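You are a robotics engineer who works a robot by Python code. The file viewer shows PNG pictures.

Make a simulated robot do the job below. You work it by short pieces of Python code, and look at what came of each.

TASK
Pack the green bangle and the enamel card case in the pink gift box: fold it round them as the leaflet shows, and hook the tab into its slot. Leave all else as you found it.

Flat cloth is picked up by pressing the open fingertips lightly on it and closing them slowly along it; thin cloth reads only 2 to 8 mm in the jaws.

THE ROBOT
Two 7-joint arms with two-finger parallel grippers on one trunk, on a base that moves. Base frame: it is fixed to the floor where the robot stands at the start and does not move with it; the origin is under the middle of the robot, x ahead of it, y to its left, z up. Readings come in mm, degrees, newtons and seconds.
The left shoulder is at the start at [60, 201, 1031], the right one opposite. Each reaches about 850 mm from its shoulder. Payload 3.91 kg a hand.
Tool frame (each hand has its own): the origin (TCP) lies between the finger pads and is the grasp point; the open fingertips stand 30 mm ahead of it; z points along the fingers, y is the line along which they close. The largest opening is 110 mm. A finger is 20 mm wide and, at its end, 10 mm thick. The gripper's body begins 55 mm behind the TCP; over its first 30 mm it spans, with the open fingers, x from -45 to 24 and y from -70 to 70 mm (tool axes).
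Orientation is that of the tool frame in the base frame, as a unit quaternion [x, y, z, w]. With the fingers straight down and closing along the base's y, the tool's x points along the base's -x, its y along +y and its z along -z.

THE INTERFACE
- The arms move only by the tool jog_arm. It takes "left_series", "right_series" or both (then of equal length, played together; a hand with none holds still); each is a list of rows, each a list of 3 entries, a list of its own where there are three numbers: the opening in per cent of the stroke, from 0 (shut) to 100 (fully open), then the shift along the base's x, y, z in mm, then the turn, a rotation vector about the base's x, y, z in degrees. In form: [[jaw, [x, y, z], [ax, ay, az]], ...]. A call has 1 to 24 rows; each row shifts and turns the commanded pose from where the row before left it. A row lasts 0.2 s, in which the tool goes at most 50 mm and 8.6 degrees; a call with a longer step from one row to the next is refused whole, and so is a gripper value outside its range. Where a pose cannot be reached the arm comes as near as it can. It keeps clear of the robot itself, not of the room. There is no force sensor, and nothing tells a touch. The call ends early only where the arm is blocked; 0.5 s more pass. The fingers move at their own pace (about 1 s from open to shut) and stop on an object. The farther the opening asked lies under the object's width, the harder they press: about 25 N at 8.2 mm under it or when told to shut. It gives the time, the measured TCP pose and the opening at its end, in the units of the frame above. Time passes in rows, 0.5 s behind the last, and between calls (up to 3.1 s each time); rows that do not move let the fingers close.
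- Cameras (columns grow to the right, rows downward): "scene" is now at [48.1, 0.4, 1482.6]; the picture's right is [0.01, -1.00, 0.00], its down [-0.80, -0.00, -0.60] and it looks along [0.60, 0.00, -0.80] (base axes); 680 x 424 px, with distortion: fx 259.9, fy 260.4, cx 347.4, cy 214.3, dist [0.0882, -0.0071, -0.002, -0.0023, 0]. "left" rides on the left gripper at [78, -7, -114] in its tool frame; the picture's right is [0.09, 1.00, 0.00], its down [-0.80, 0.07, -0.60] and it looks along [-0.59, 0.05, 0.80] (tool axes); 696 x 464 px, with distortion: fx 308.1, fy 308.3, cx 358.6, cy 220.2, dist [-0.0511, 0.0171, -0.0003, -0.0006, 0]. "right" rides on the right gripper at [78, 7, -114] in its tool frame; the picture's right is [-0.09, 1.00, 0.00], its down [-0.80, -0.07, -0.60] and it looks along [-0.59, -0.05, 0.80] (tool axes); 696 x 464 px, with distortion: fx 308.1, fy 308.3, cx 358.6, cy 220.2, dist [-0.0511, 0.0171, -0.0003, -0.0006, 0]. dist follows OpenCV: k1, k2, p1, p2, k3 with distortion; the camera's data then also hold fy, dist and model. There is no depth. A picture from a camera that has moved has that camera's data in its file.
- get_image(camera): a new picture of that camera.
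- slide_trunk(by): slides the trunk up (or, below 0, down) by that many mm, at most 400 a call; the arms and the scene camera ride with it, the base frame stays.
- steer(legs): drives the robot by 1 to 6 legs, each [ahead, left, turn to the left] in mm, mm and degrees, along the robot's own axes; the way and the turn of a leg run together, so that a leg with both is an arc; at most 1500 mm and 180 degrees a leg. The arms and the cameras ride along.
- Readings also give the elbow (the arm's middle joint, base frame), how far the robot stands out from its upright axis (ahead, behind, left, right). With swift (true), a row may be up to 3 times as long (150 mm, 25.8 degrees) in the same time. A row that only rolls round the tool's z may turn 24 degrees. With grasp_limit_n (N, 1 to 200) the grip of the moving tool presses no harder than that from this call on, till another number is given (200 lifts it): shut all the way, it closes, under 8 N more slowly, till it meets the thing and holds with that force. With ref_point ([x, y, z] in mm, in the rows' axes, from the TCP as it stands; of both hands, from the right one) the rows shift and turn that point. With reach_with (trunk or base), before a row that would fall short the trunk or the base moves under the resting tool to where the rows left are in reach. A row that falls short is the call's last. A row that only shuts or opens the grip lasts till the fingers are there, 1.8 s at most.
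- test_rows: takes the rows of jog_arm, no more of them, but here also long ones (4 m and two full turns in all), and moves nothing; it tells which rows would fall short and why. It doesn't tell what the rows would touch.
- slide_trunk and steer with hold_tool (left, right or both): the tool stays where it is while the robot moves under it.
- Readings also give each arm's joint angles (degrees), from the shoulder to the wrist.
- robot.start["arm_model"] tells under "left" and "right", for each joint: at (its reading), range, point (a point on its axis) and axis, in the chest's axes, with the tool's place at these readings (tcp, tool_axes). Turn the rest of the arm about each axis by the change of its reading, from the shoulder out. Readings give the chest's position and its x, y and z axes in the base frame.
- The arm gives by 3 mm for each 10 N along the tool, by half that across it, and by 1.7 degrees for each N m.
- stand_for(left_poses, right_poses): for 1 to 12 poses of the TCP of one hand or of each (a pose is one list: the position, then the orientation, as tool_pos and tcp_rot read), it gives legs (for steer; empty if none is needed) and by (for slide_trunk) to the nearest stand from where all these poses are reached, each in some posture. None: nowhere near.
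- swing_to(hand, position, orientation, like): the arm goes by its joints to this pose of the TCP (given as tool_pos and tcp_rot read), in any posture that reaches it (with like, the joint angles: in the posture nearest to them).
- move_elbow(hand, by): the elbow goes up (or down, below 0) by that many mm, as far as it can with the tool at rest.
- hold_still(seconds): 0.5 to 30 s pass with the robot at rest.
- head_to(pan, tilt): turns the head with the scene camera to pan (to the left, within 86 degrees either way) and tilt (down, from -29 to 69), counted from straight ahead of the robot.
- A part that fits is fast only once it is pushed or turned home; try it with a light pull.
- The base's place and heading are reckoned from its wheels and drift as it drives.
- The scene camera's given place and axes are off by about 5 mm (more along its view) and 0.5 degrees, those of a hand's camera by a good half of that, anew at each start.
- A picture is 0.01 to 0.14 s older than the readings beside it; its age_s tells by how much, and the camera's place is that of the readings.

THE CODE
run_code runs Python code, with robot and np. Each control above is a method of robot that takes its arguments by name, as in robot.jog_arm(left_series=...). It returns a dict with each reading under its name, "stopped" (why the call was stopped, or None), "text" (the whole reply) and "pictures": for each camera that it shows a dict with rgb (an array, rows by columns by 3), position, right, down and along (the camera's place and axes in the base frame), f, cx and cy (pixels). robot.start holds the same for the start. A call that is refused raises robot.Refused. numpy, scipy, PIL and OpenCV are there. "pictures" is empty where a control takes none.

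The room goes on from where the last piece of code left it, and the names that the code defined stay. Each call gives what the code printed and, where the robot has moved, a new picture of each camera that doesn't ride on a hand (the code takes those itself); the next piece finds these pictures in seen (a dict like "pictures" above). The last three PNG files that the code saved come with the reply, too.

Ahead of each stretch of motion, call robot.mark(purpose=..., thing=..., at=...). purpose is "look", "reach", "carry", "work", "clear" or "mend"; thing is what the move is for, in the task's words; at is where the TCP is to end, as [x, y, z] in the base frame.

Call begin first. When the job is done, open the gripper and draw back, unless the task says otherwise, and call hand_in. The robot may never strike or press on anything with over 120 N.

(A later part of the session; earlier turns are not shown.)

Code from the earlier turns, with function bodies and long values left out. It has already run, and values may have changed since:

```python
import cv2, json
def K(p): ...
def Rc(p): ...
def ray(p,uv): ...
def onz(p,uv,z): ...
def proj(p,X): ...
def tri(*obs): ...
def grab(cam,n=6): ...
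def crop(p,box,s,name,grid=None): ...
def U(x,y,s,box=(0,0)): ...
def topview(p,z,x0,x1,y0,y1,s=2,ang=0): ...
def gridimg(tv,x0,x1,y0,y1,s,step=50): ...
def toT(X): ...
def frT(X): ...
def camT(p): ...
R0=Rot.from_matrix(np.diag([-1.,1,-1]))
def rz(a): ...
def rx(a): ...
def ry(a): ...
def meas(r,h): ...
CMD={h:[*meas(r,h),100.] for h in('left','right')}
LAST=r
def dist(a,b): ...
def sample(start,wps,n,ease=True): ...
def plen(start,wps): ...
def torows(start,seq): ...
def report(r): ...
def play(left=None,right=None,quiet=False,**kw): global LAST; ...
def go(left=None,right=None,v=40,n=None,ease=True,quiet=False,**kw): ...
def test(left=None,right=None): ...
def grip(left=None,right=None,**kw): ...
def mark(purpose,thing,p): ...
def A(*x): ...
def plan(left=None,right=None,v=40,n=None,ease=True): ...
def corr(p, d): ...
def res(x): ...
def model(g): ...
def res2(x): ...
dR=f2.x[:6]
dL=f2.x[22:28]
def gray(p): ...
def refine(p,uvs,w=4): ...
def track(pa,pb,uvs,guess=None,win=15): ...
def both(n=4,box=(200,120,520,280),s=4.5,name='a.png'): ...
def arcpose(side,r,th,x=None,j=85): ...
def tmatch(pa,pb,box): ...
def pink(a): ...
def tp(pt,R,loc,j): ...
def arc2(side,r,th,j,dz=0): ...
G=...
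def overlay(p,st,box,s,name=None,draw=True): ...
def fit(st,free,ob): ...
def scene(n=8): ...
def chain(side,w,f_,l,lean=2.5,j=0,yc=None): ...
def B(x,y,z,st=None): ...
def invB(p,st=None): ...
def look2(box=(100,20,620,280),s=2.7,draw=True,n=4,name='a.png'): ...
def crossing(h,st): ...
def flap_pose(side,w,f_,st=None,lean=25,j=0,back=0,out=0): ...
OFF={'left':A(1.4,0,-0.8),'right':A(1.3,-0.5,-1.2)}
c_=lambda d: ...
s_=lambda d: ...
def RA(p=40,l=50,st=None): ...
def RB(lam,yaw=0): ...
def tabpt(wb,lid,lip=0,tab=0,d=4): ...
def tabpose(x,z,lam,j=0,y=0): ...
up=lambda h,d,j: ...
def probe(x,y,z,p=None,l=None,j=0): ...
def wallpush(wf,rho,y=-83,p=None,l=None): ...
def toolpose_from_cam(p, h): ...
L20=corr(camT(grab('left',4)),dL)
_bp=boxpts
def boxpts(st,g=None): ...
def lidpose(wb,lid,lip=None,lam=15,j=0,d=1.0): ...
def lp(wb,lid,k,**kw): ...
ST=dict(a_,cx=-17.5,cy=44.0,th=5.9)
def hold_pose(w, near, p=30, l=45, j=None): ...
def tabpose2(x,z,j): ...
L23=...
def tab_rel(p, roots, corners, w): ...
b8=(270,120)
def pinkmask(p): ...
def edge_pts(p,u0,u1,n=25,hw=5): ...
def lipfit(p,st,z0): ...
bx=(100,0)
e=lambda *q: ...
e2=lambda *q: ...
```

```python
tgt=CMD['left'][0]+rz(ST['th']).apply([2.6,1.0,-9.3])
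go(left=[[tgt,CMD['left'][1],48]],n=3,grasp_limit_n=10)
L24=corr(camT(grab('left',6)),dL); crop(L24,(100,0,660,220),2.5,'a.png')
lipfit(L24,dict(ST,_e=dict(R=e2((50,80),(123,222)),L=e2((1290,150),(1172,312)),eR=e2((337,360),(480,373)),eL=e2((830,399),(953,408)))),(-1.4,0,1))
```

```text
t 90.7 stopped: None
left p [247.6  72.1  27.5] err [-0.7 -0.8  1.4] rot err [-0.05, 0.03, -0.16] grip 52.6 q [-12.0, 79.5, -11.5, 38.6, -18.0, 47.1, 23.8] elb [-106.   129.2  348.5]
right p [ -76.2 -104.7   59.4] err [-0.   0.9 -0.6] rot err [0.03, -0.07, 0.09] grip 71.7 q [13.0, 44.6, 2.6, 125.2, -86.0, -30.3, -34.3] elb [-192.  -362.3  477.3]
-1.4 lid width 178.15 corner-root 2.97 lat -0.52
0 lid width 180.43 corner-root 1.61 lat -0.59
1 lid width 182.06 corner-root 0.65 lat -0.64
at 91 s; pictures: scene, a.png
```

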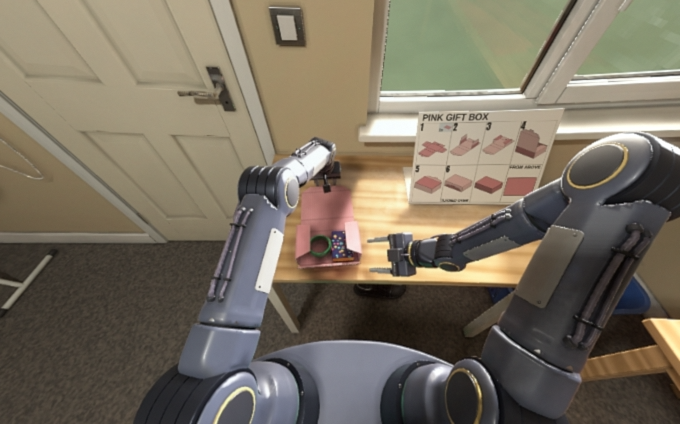

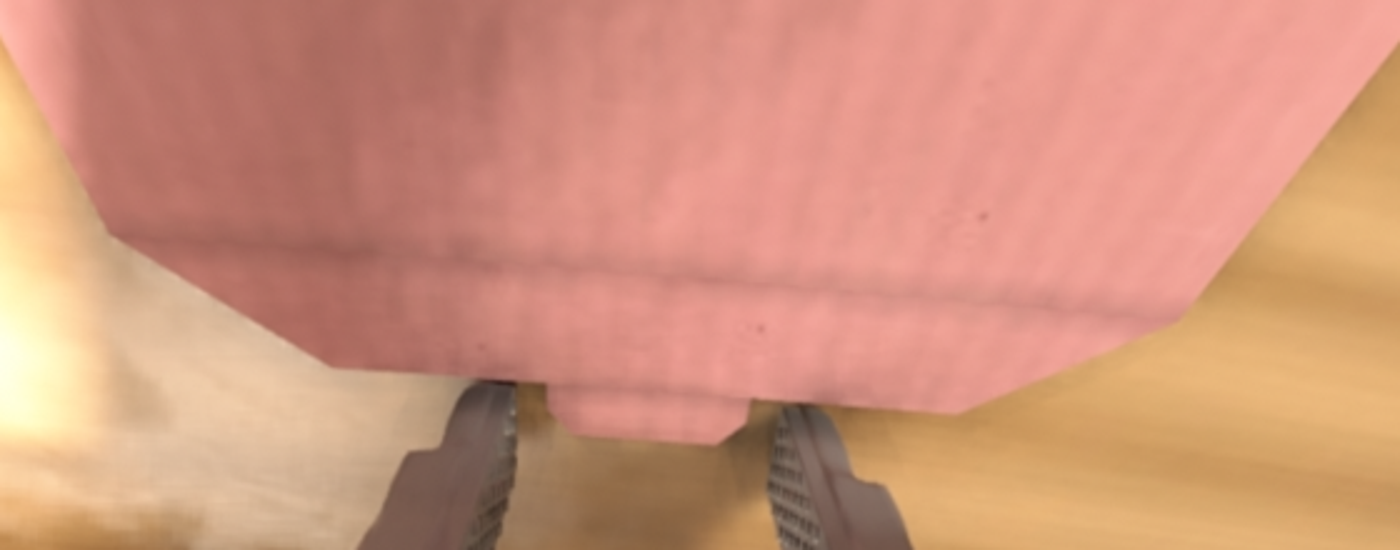

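```python
lipfit(L24,dict(ST,_e=dict(R=e2((22,80),(110,233)),L=e2((1320,142),(1180,320)),eR=e2((331,367),(460,378)),eL=e2((840,405),(960,414)))),(-1.4,0,1))
crop(L24,(270,120,450,215),8,'a.png')
```

```text
-1.4 lid width 181.65 corner-root 2.89 lat 0.68
0 lid width 183.97 corner-root 1.53 lat 0.63
1 lid width 185.63 corner-root 0.57 lat 0.59
at 91 s; pictures: a.png
```

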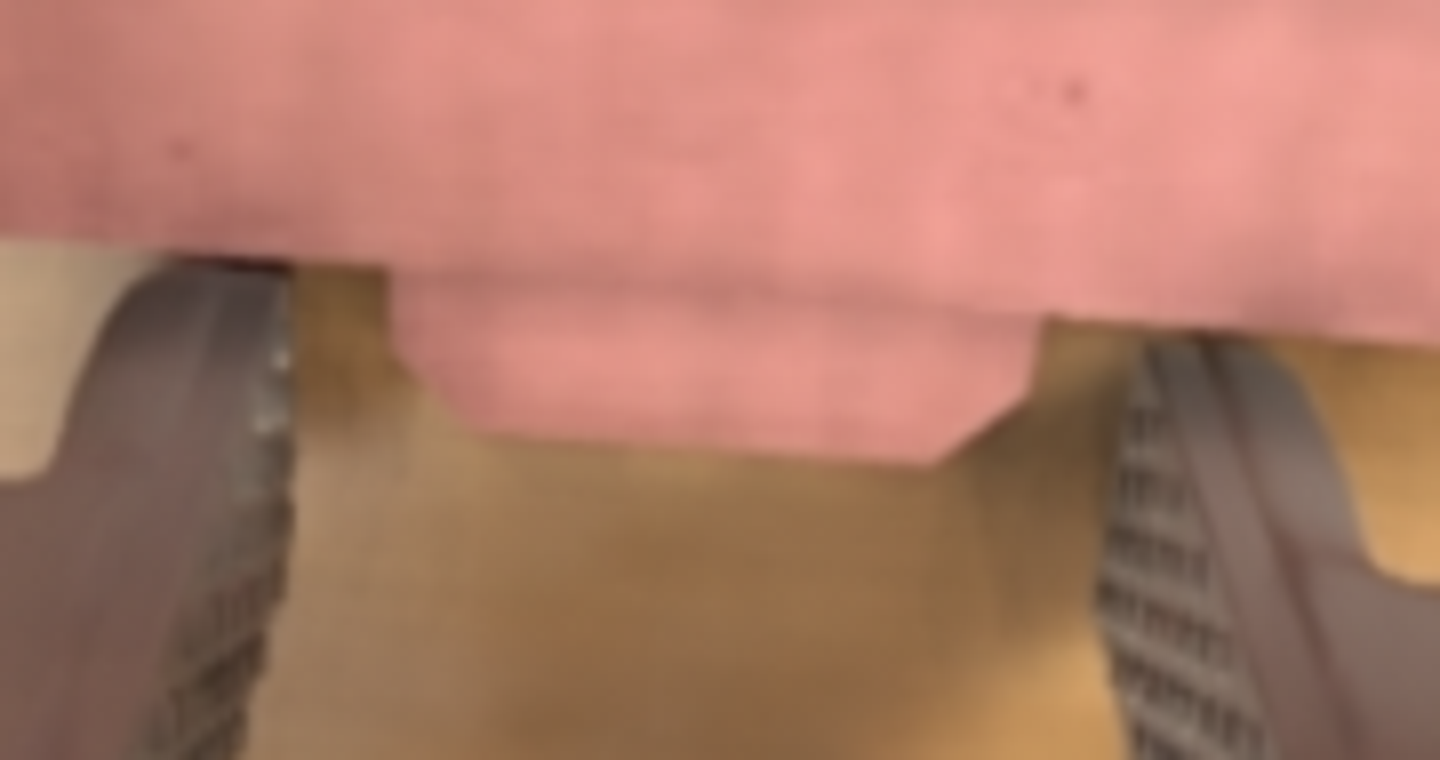

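```python
mark('mend','pink gift box, tab',CMD['left'][0])
rr=grip(left=0)
def lidpose(wb,lid,lip=None,lam=20,j=0,d=4.8):
    lip=min(lid,30)*0.17 if lip is None else lip
    x,z=tabpt(wb,lid,lip,0,d); return tp(B(x,0,z-0.7)+OFF['left'],RB(lam),(8.5,0,27.5),j)
off0=CMD['left'][0]-lidpose(0.6,0)[0]; print(off0)
seq=[(1.5,1,1),(5,5,1),(11,10,.95),(18,16,.9),(26,21,.8),(35,25,.7),(46,27,.6),(57,28,.45),(68,28,.3),(78,28,.2),(85,29,.1),(87,30,.1)]
Ls=[lp(*q) for q in seq]
t_=test(left=Ls)
if 37<rr['left_grip_width']<41 and 'every row' in t_['text']:
    mark('work','pink gift box, back wall and lid',Ls[-1][0])
    play(left=Ls); ST.update(wb=87,lid=30,lip=5,wf=58.5)
    R29,L25=look2(box=(40,0,660,290),s=2.3); S12=scene(); overlay(S12,ST,(265,150,405,290),8,'b.png')
```

```text
t 92.0 stopped: None
left p [247.5  71.8  27.5] err [-0.8 -1.   1.4] rot err [0.05, -0.41, -0.03] grip 39.2 q [-12.1, 79.3, -11.7, 39.1, -18.0, 46.5, 24.0] elb [-102.3  128.3  352.4]
right p [ -76.2 -104.9   59.4] err [-0.1  0.7 -0.6] rot err [0.03, -0.07, 0.09] grip 71.7 q [13.0, 44.7, 2.6, 125.2, -86.0, -30.3, -34.3] elb [-192.  -362.3  477.3]
[3.9 1.9 0. ]
every row is in reach
t 94.9 stopped: None
left p [-28.3  43.3 209. ] err [-2.1  0.2  0.4] rot err [0.12, -0.16, -0.13] grip 39.0 q [-45.7, 28.3, -22.0, 108.8, -29.0, 39.0, 50.4] elb [-317.8  167.   587.8]
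right p [ -76.1 -104.6   59.3] err [ 0.   1.  -0.7] rot err [0.03, -0.07, 0.09] grip 71.7 q [13.0, 44.7, 2.6, 125.0, -86.2, -30.3, -34.1] elb [-190.3 -360.9  476.8]
at 95 s; pictures: scene, a.png, b.png
```

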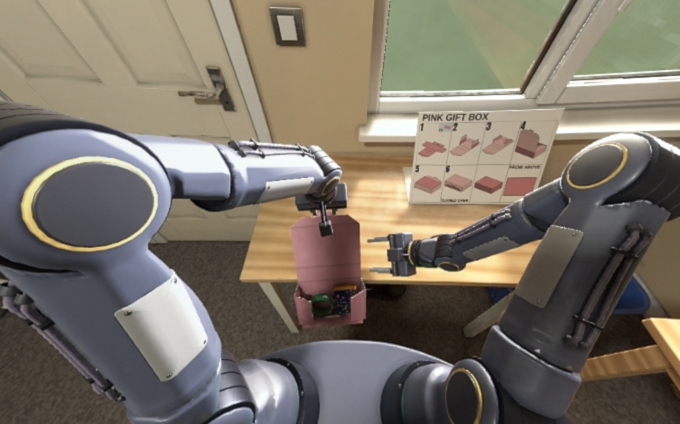

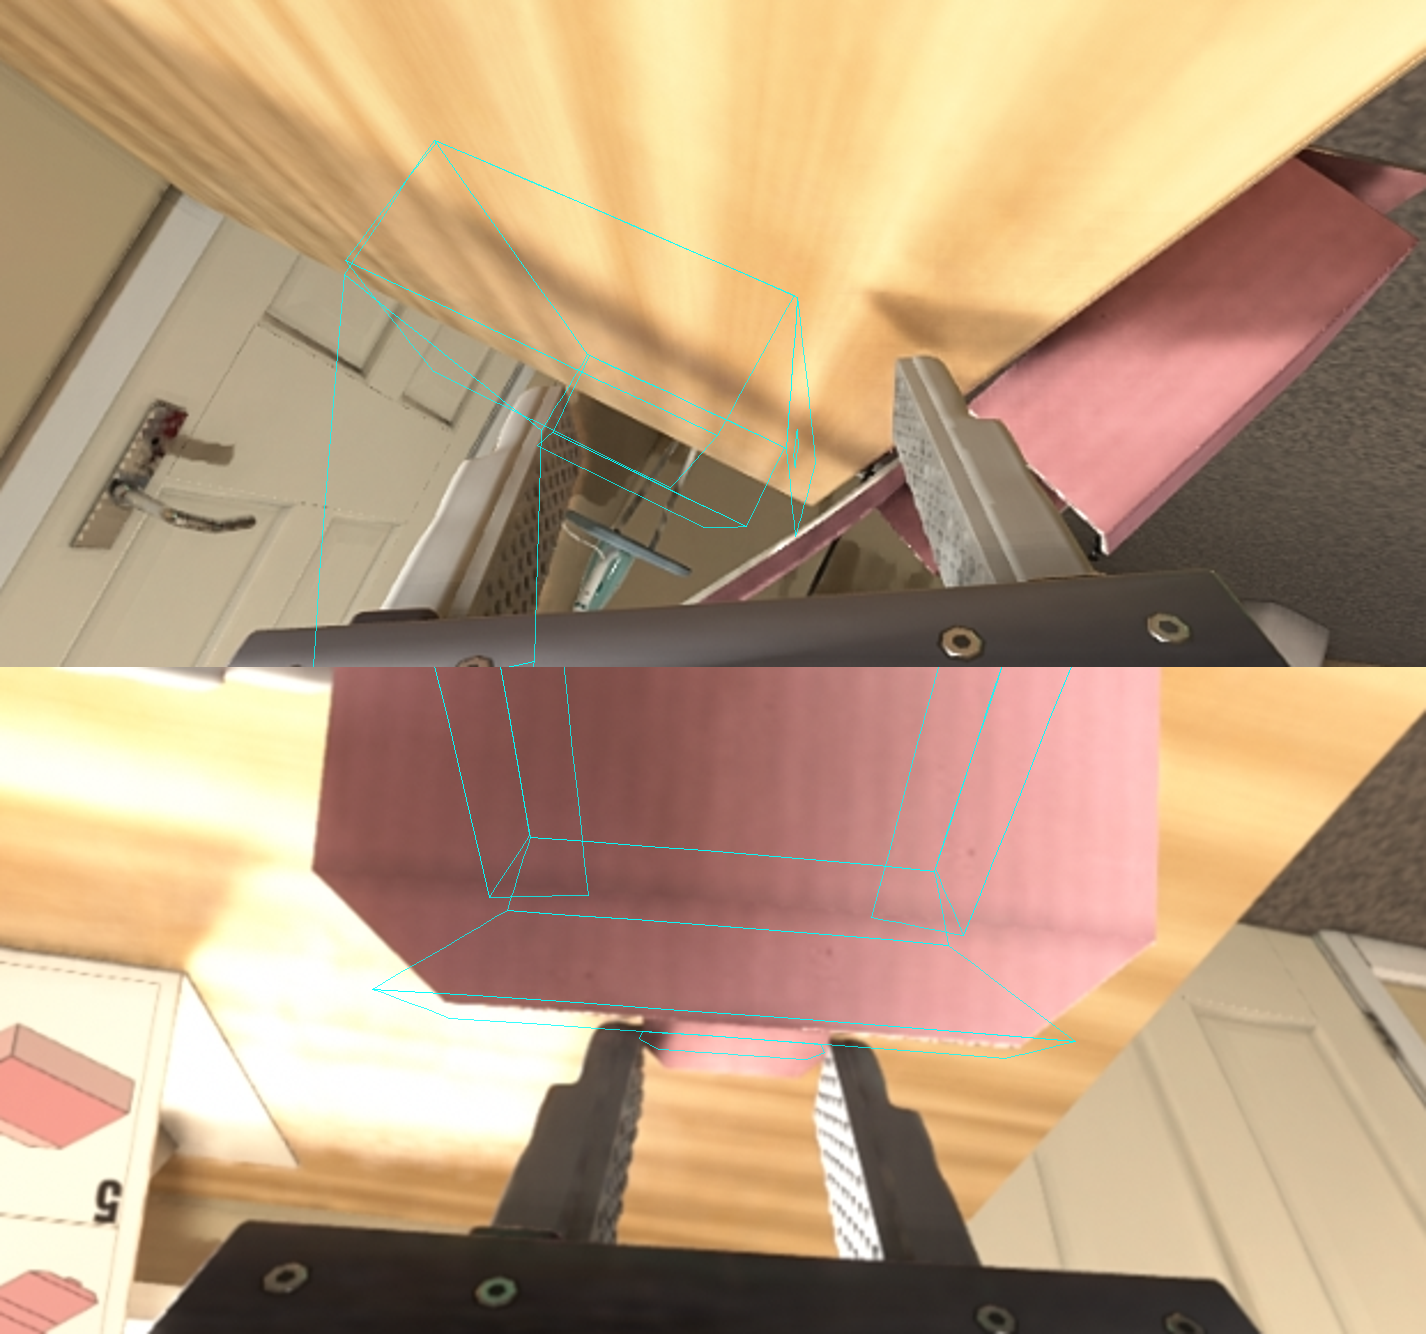

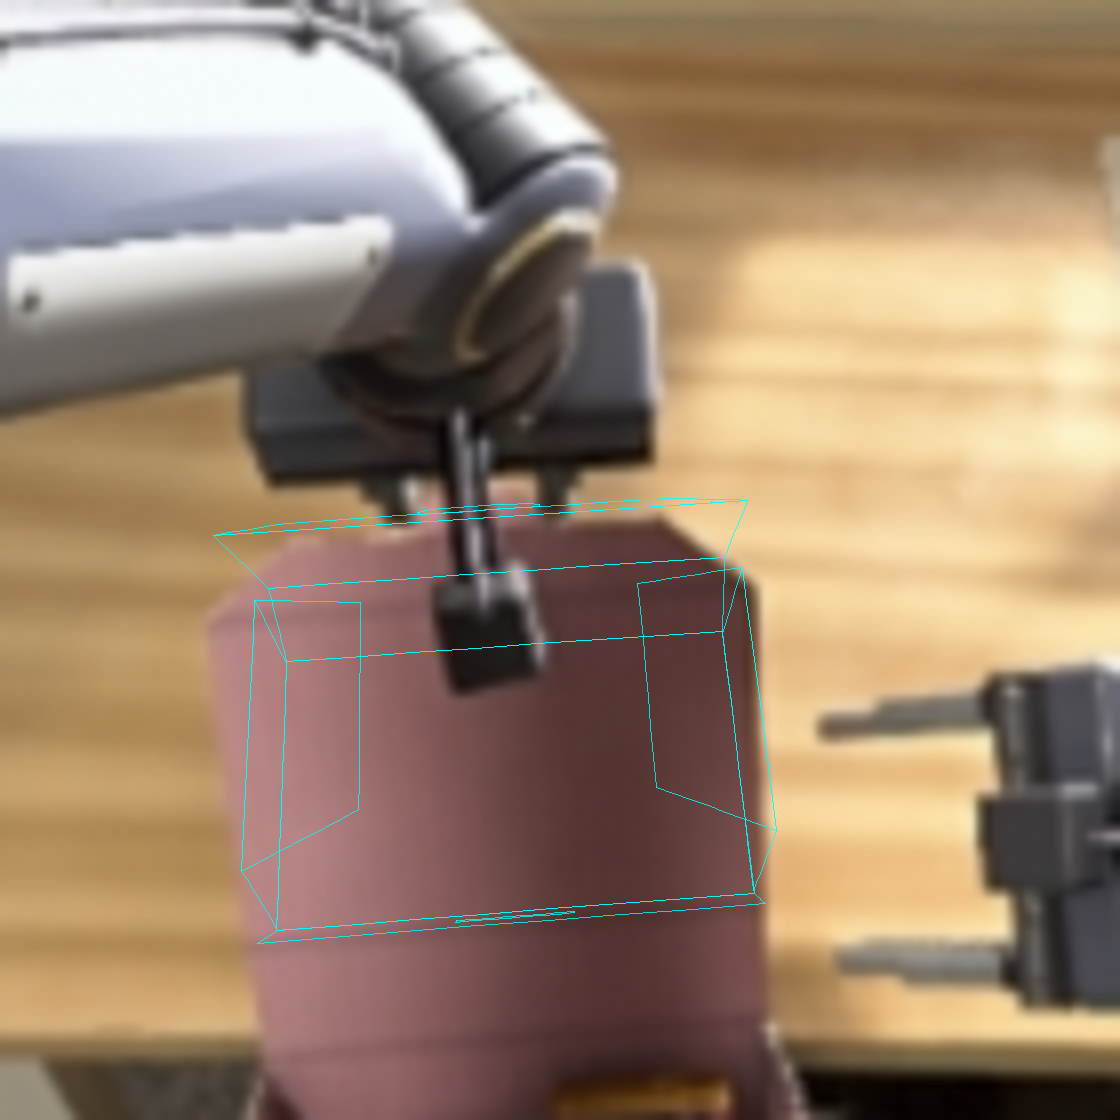

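```python
crop(S12,(280,200,390,340),9,'a.png'); crop(R29,(330,0,696,290),4,'b.png'); crop(L25,(0,0,696,300),2.1,'c.png')
```

```text
at 95 s; pictures: a.png, b.png, c.png
```

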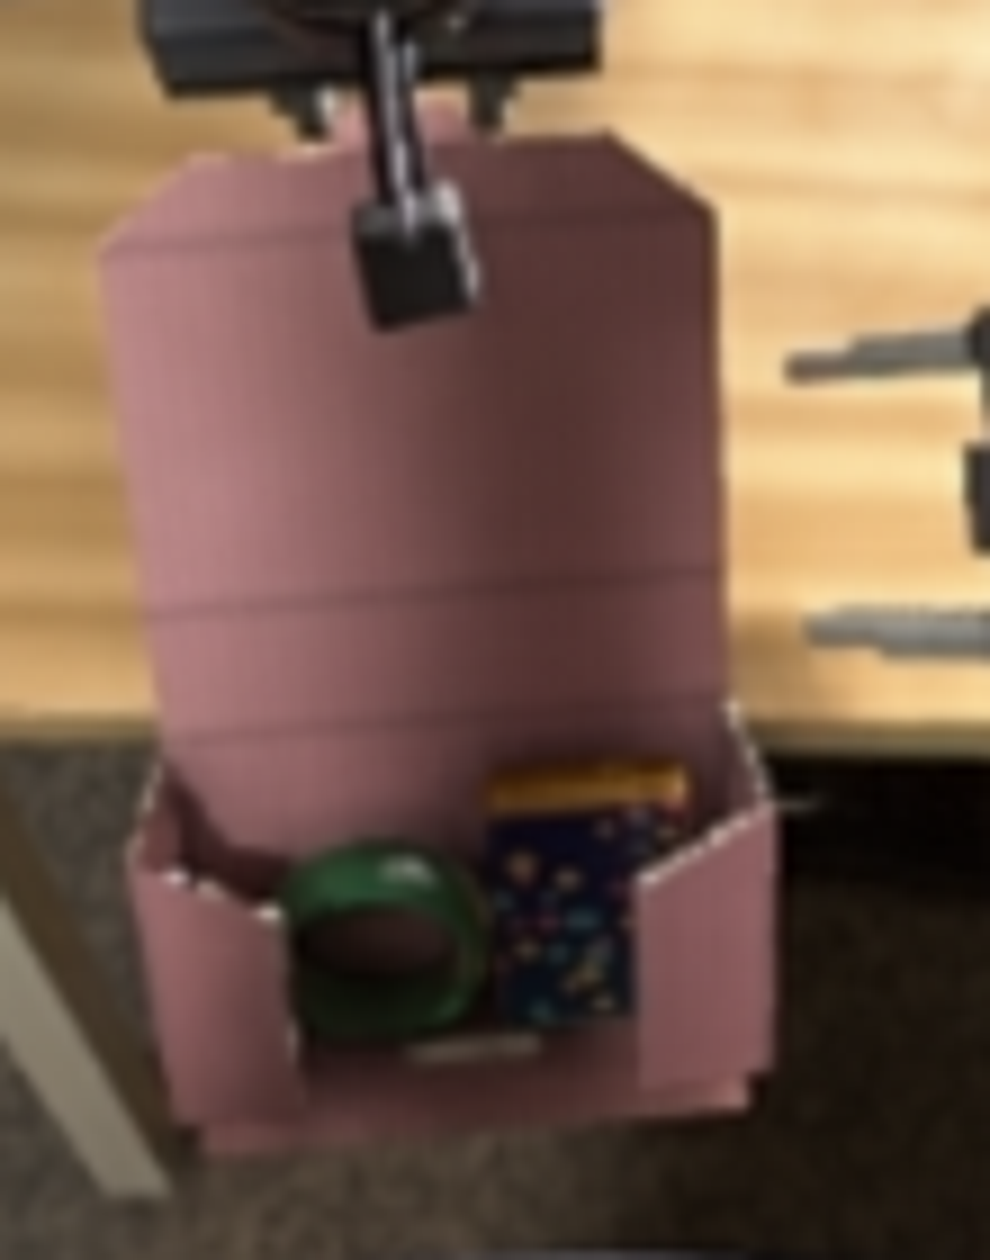

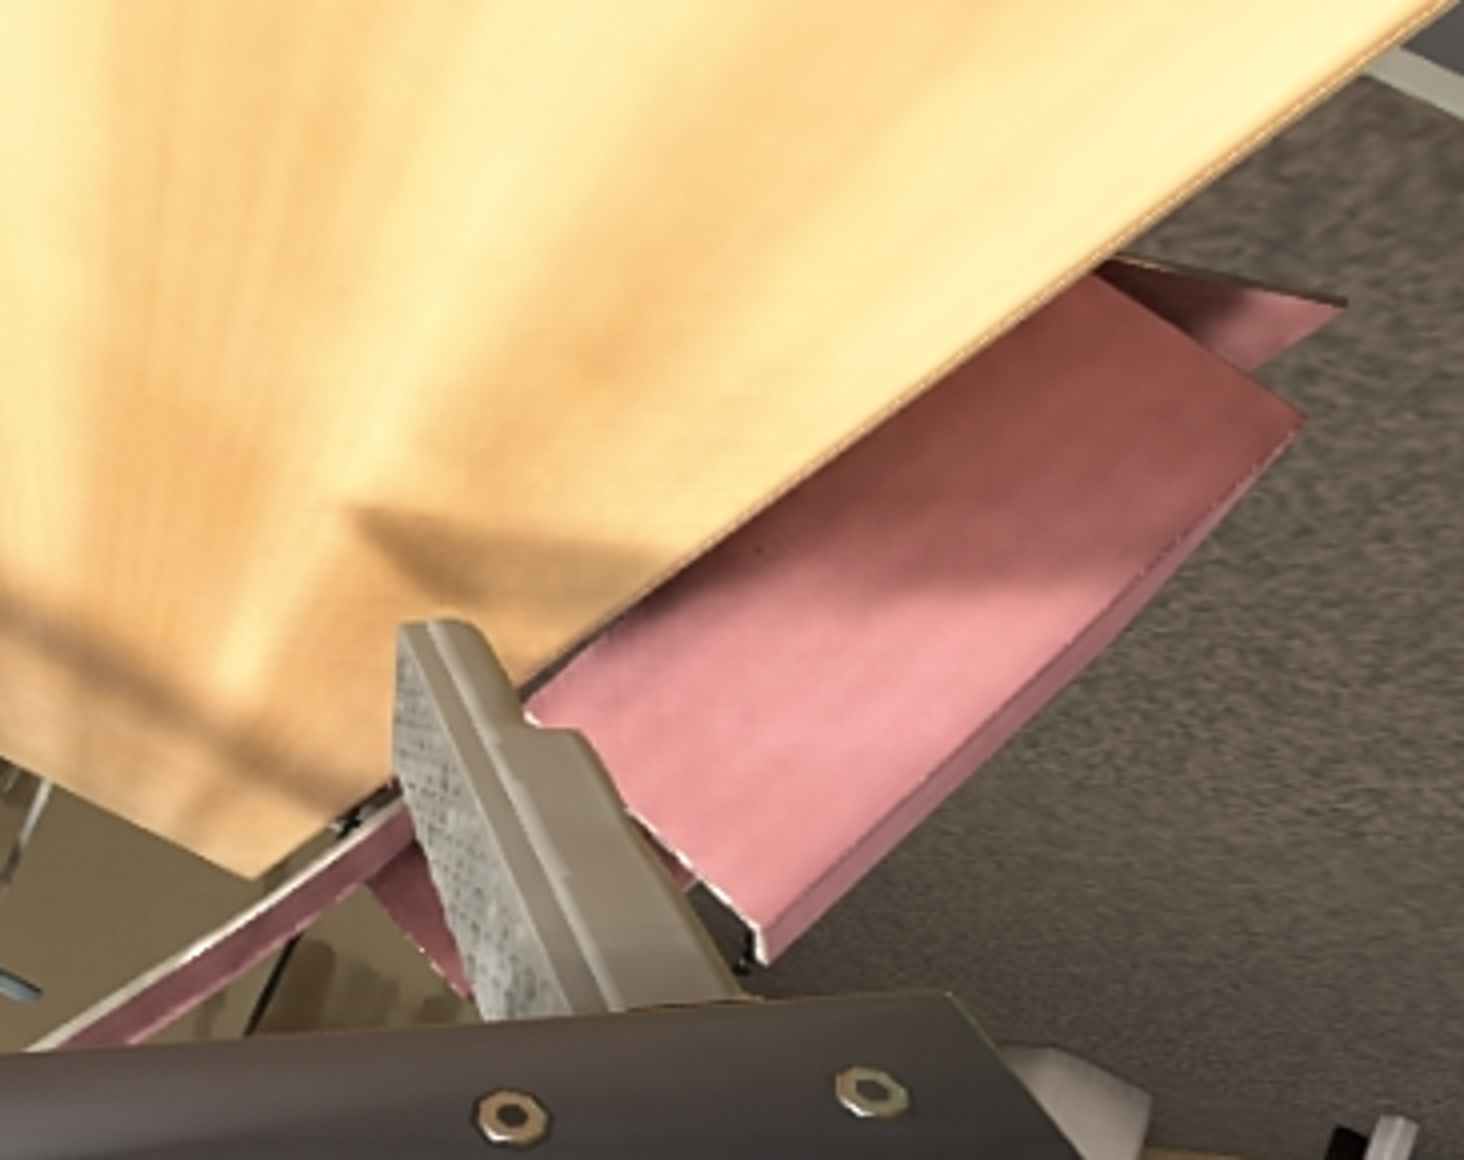

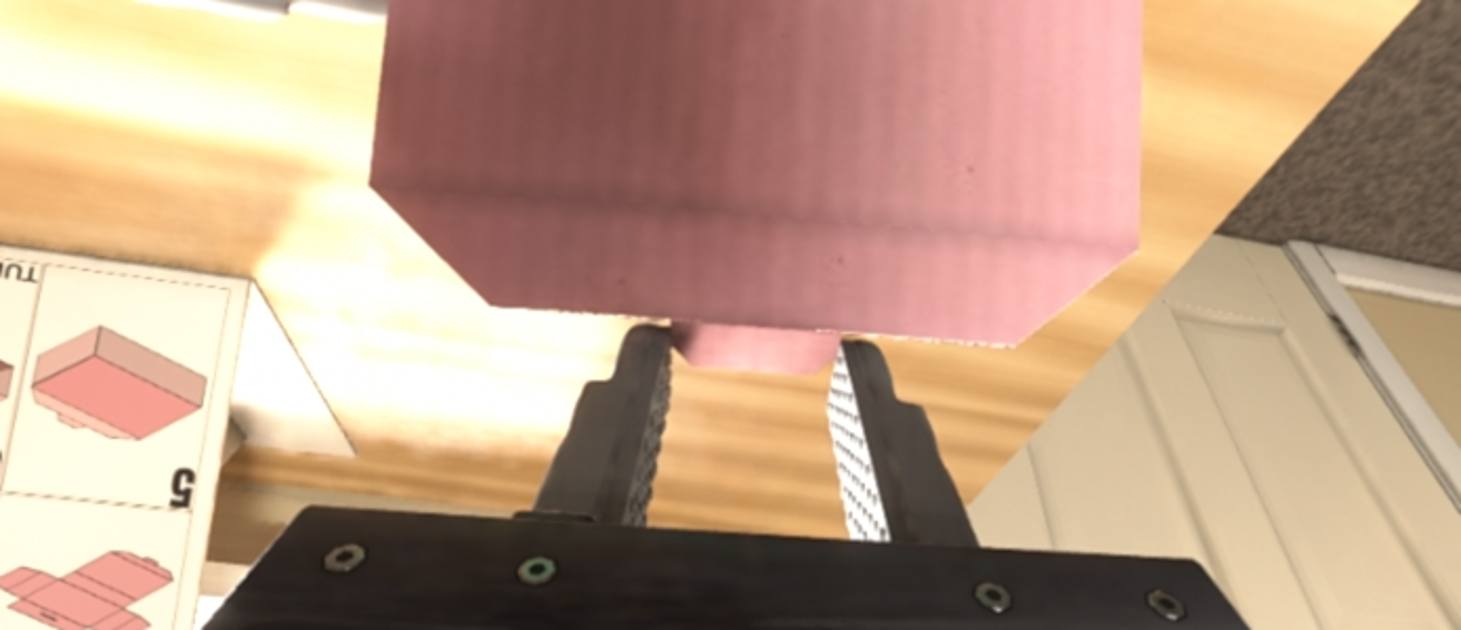

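```python
def boxpts(st,g=None):
    P=_bp(st,g); pit=st.get('pit',0); rol=st.get('rol',0)
    if pit or rol:
        o=B(G['a'],0,0,st); Rr=rz(st['th'])*ry(pit)*rx(rol)*rz(-st['th'])
        P={k:Rr.apply(v-o)+o for k,v in P.items()}
    return P
b4=(330,0); b9=(280,200)
oR=[(R29,k,U(*uv,4,b4)) for k,uv in dict(rwN=(1310,418),fwR=(1345,305),rbF=(527,712),rwF=(762,930)).items()]
oS=[(S12,k,U(*uv,9,b9)) for k,uv in dict(lidL=(100,252),lidR=(716,208),lipL=(190,160),lipR=(612,133),bwL=(148,616),bwR=(722,572),bFL=(168,742),bFR=(728,700),lwF=(131,860),rwF=(777,800),lfF=(281,915),rfF=(638,880),fwL=(208,1155),fwR=(750,1107),rfN=(642,1088),rwN=(774,1070)).items()]
oL=[(L25,k,U(*uv,2.1)) for k,uv in dict(lidR=(370,185),lidL=(1138,248),lipR=(491,305),lipL=(1015,347)).items()]
H0=fit(dict(ST,cx=-185,cy=30,z=10,pit=-58,rol=0,wb=3,lid=3,lip=0,wf=55),['cx','cy','z','th','pit','rol','wb','lid','lip','wf'],oR+oS+oL)
P=boxpts(H0)
for k in('fwR','bNR','bNL','bFR','bFL','bwR','lidR','tbR','tbL'): print(k,P[k])
overlay(S12,H0,(280,200,390,340),9,'a.png'); overlay(R29,H0,(330,0,696,290),4,'b.png')
```

```text
{'cx': -193.3, 'cy': 26.7, 'z': 9.1, 'th': 5.2, 'pit': -67.7, 'rol': 1.6, 'wb': -7.6, 'lid': -1.4, 'lip': -6.3, 'wf': 55.5} res [-1.9, 0.8, -0.4, -0.0, -1.9, 1.7, -0.9, 1.7, -0.1, -0.5, 0.4, -0.6, 0.0, -0.6, 0.8, -1.0, -0.2, -0.4, 0.8, -1.1, -0.5, 0.1, 0.5, -0.9, 0.1, 0.3, -0.2, 0.1, -0.0, 0.1, 0.3, 0.1, -0.2, 0.6, -0.1, -0.4, 0.5, -0.4, -0.1, -0.6, 1.4, -0.4, -1.0, -2.7, -1.0, -0.5, -1.8, -2.6]
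fwR [-214.2  -67.2 -114. ]
bNR [-168.3  -62.  -104. ]
bNL [-189.2  118.  -102.1]
bFR [-122.5  -57.8    8.1]
bFL [-143.4  122.2   10. ]
bwR [-98.2 -55.4  50.6]
lidR [-34.6 -49.1 155.7]
tbR [-27.   22.9 177. ]
tbL [-31.5  62.1 177.4]
at 95 s; pictures: a.png, b.png
```

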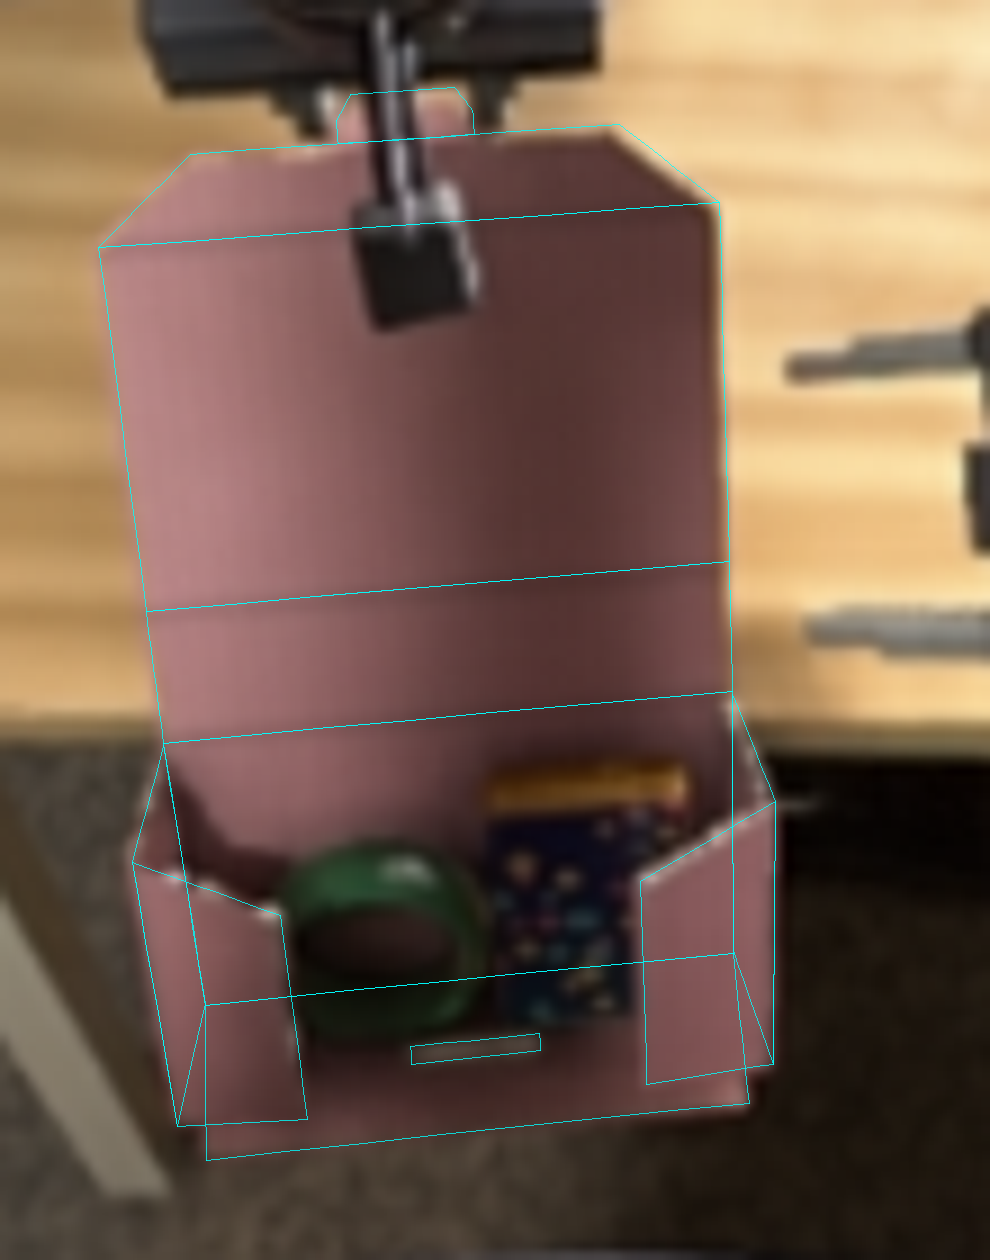

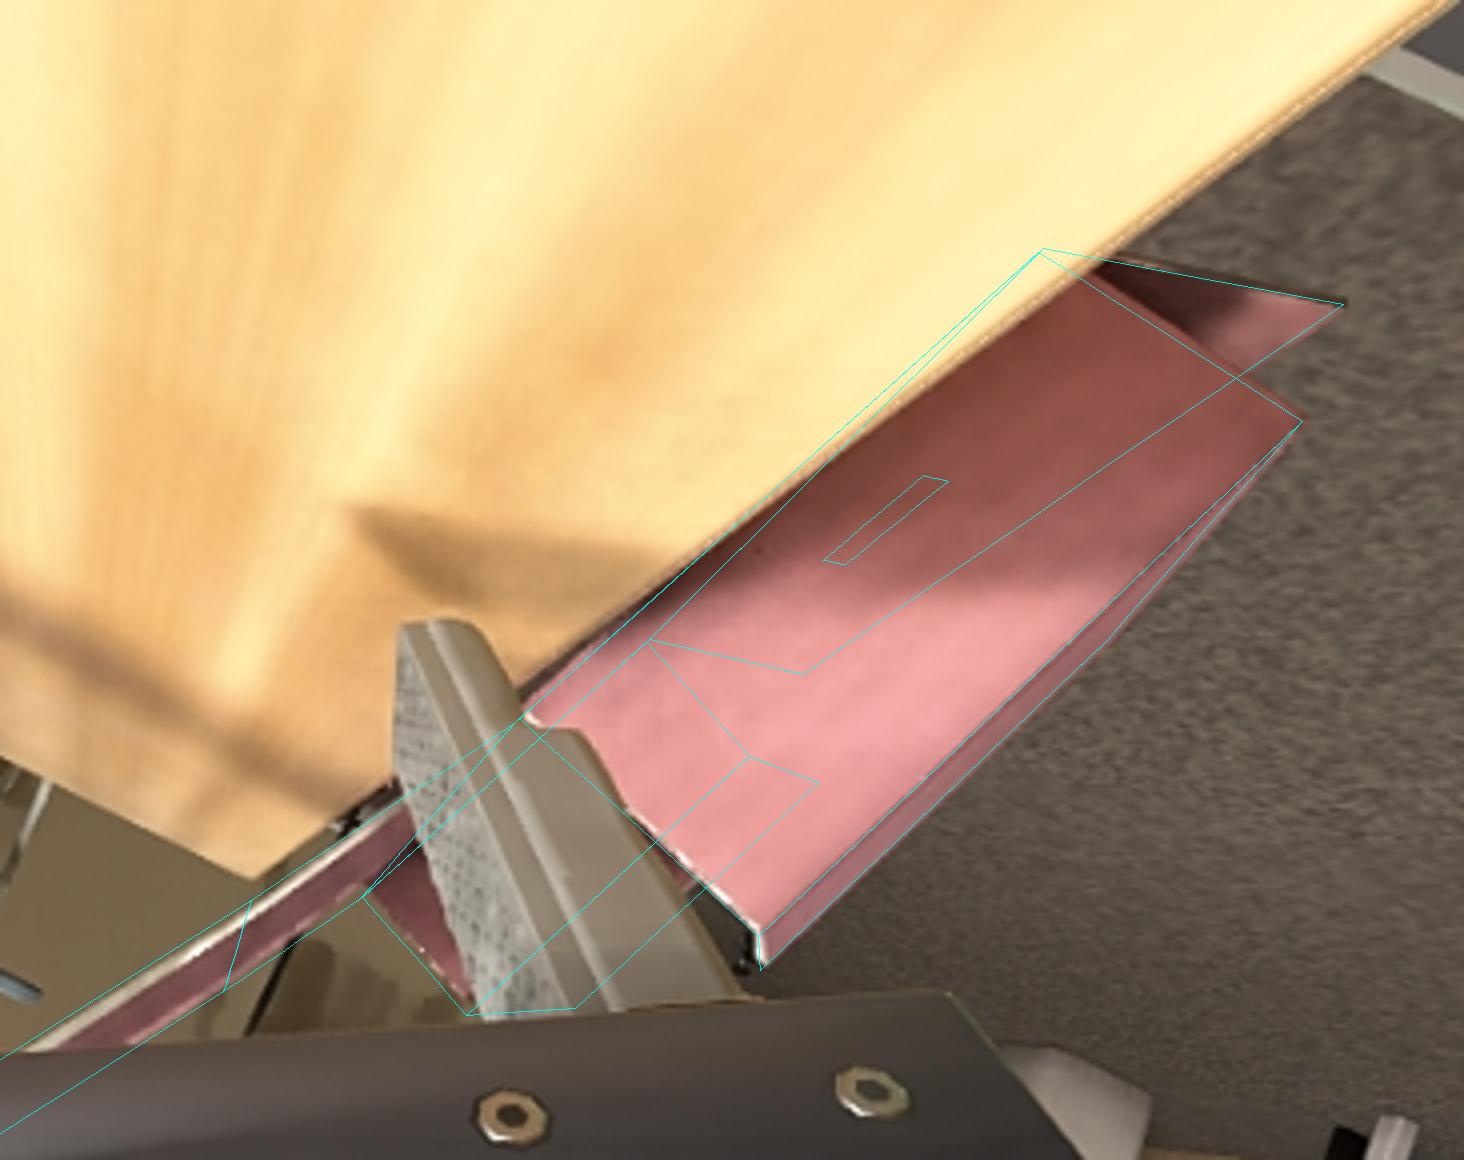

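```python
S=scene(); Rr=corr(camT(grab('right',4)),dR); Ll=corr(camT(grab('left',4)),dL)
overlay(S,H0,(250,150,550,424),3.5,'s.png',draw=True)
overlay(Rr,H0,(0,0,696,464),1.6,'r.png',draw=True)
overlay(Ll,H0,(0,0,696,464),1.6,'l.png',draw=True)
print(LAST['text'])
print(OFF,off0)
```

```text
time: 94.9
left_tool_pos: [661.9, 271.5, 973.0]
left_tcp_rot: [0.157, 0.972, -0.027, 0.173]
left_grip_width: 39.0
left_joint angles: [-45.7, 28.3, -22.0, 108.8, -29.0, 39.0, 50.4]
left_elbow: [448.1, 502.6, 1351.8]
right_tool_pos: [557.8, 156.0, 823.3]
right_tcp_rot: [-0.604, 0.664, 0.023, 0.44]
right_grip_width: 71.7
right_joint angles: [13.0, 44.7, 2.6, 125.0, -86.2, -30.3, -34.1]
right_elbow: [348.9, -31.3, 1240.8]
left joints allow a turn about the tool's z of: [240.0, -200.0]
trunk travel left (down, up): [-475.0, 115.0]
robot x, y, heading: [215.2, 389.6, -23.4]
stands out: [482.0, 287.0, 299.0, 404.0]
chest position: [214.9, 390.2, 1032.2]
chest axes: [[0.9162, -0.4008, -0.0018], [0.4008, 0.9162, 0.0005], [0.0015, -0.0011, 1.0]]
head pan, tilt: [0.3, 53.0]
{'left': array([ 1.4,  0. , -0.8]), 'right': array([ 1.3, -0.5, -1.2])} [3.9 1.9 0. ]
at 95 s; pictures: s.png, r.png, l.png
```

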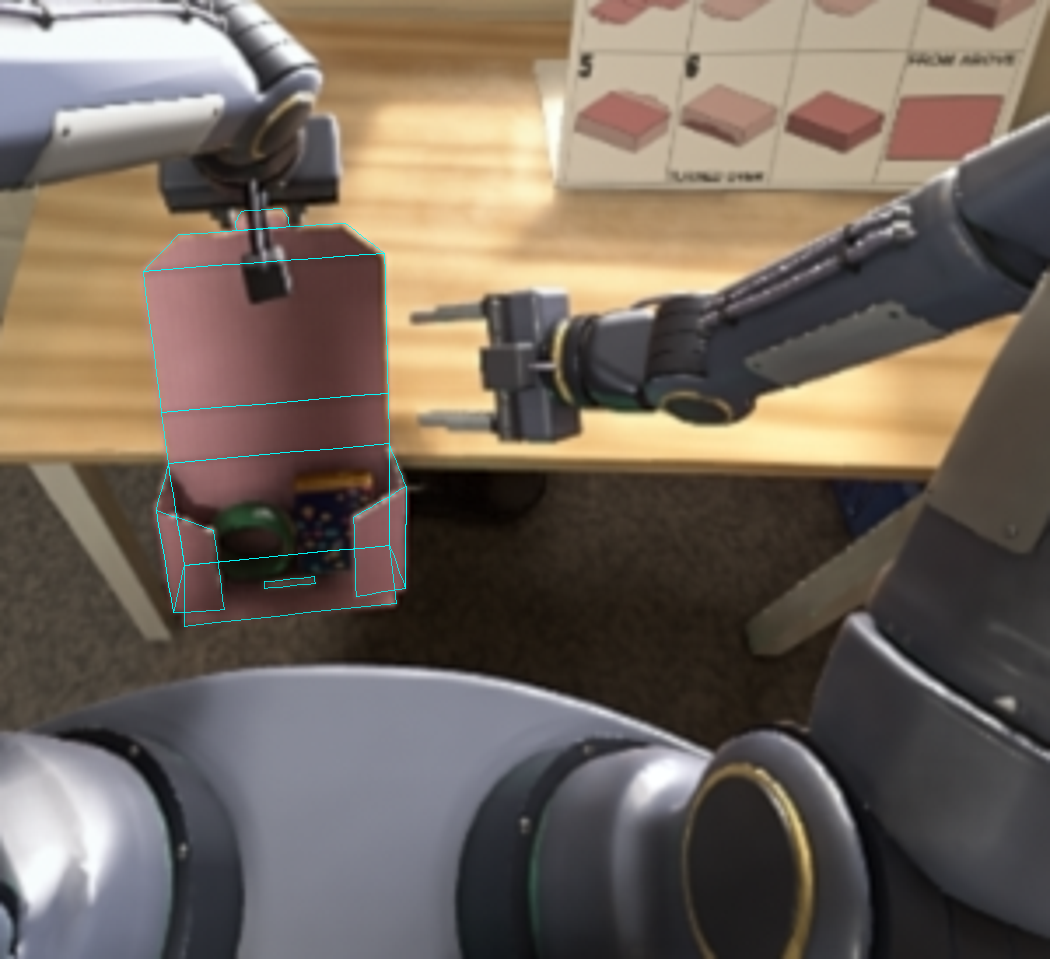

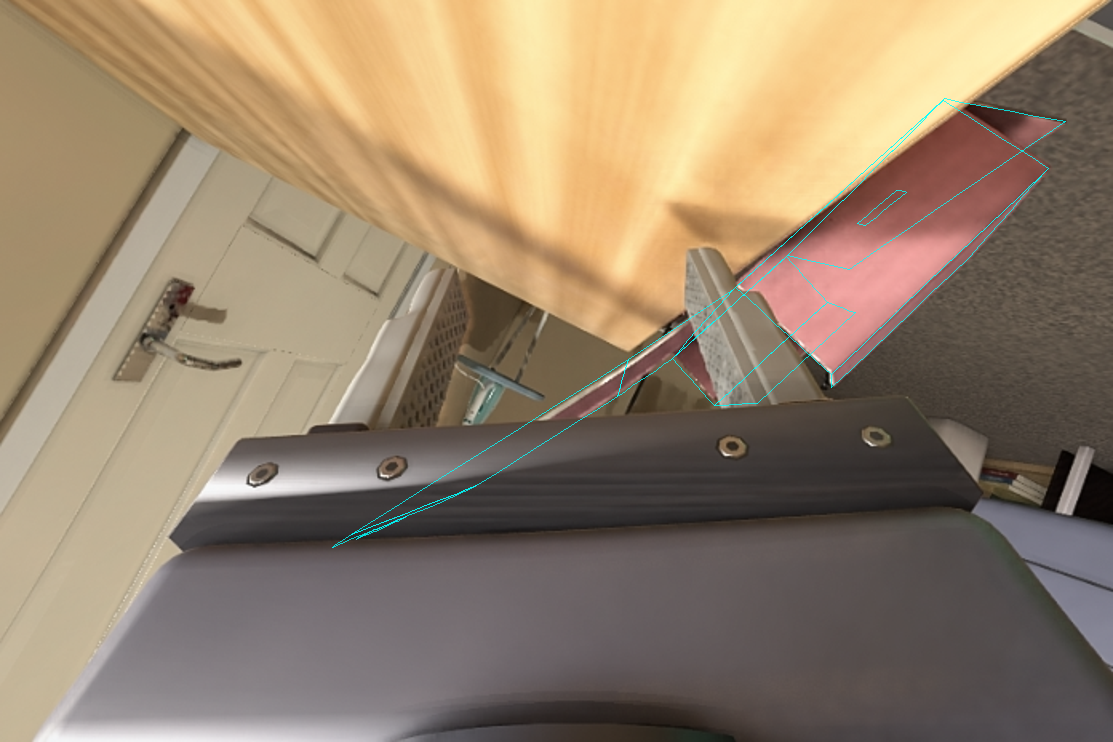

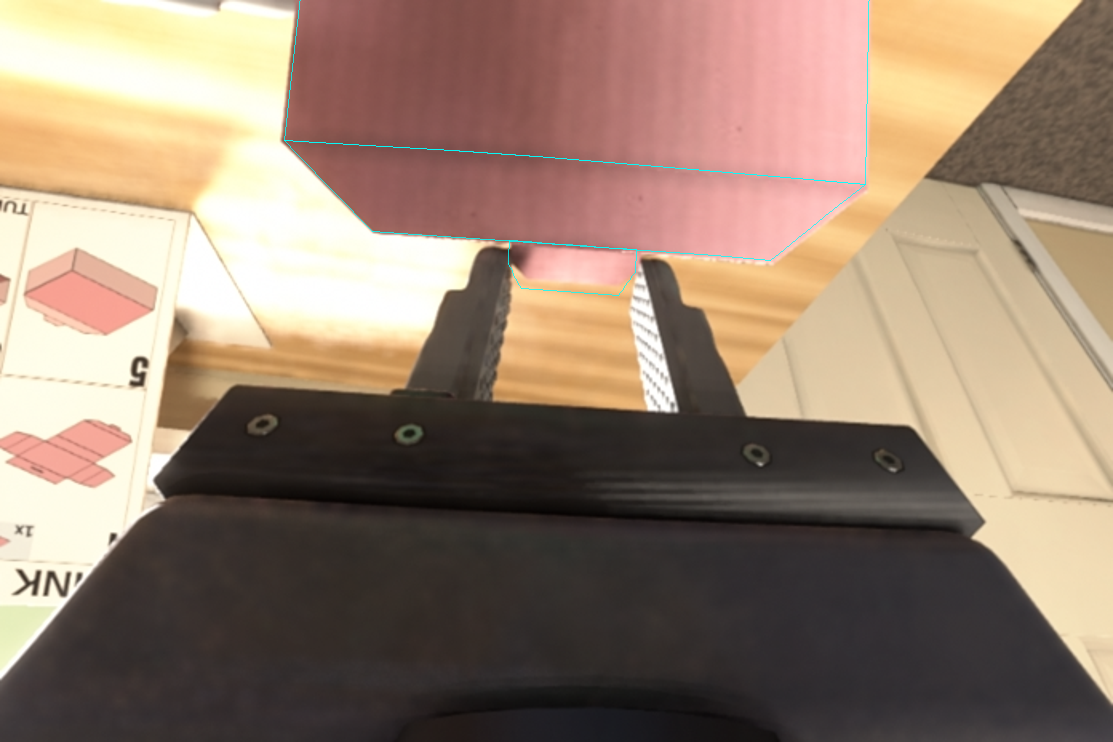

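```python
PV=(8.5,0,27.5)
def pol(r,al,yaw=0,lam=20,y=43.2): return tp(A(-125.5+r*c_(al),y,-4+r*s_(al)),rz(yaw)*ry(-lam)*R0,PV,0)
w1=[pol(225,57.5,2.5),pol(252,53,0),pol(285,44,0)]
w2=[pol(305,33),pol(322,22),pol(340,13),pol(362,6.5),pol(370,3)]
test(left=w1+w2)
for w in w1+w2: print(w[0])
mark('mend','pink gift box',w1[-1][0])
r=go(left=w1,v=11)
S=scene(); Rr=corr(camT(grab('right',4)),dR); Ll=corr(camT(grab('left',4)),dL)
overlay(S,H0,(250,120,550,394),3.5,'s.png',draw=False)
overlay(Rr,H0,(0,0,696,464),1.5,'r.png',draw=False)
overlay(Ll,H0,(0,0,696,464),1.5,'l.png',draw=False)
```

```text
every row is in reach
[ -6.   43.1 214.5]
[ 24.7  43.2 226. ]
[ 78.1  43.2 222.7]
[128.9  43.2 190.9]
[171.6  43.2 145.4]
[204.4  43.2 101.2]
[232.8  43.2  65.7]
[242.6  43.2  44.1]
t 97.6 stopped: None
left p [ 76.4  41.3 223.8] err [-1.7 -1.9  1.1] rot err [0.18, -0.22, 0.1] grip 39.0 q [-32.6, 38.2, -15.4, 86.4, -22.3, 45.8, 31.6] elb [-252.   157.6  556.7]
right p [ -76.1 -104.6   59.3] err [ 0.   1.  -0.7] rot err [0.03, -0.07, 0.09] grip 71.7 q [13.0, 44.7, 2.6, 125.1, -86.1, -30.3, -34.2] elb [-190.3 -360.9  476.8]
at 98 s; pictures: scene, s.png, r.png, l.png
```

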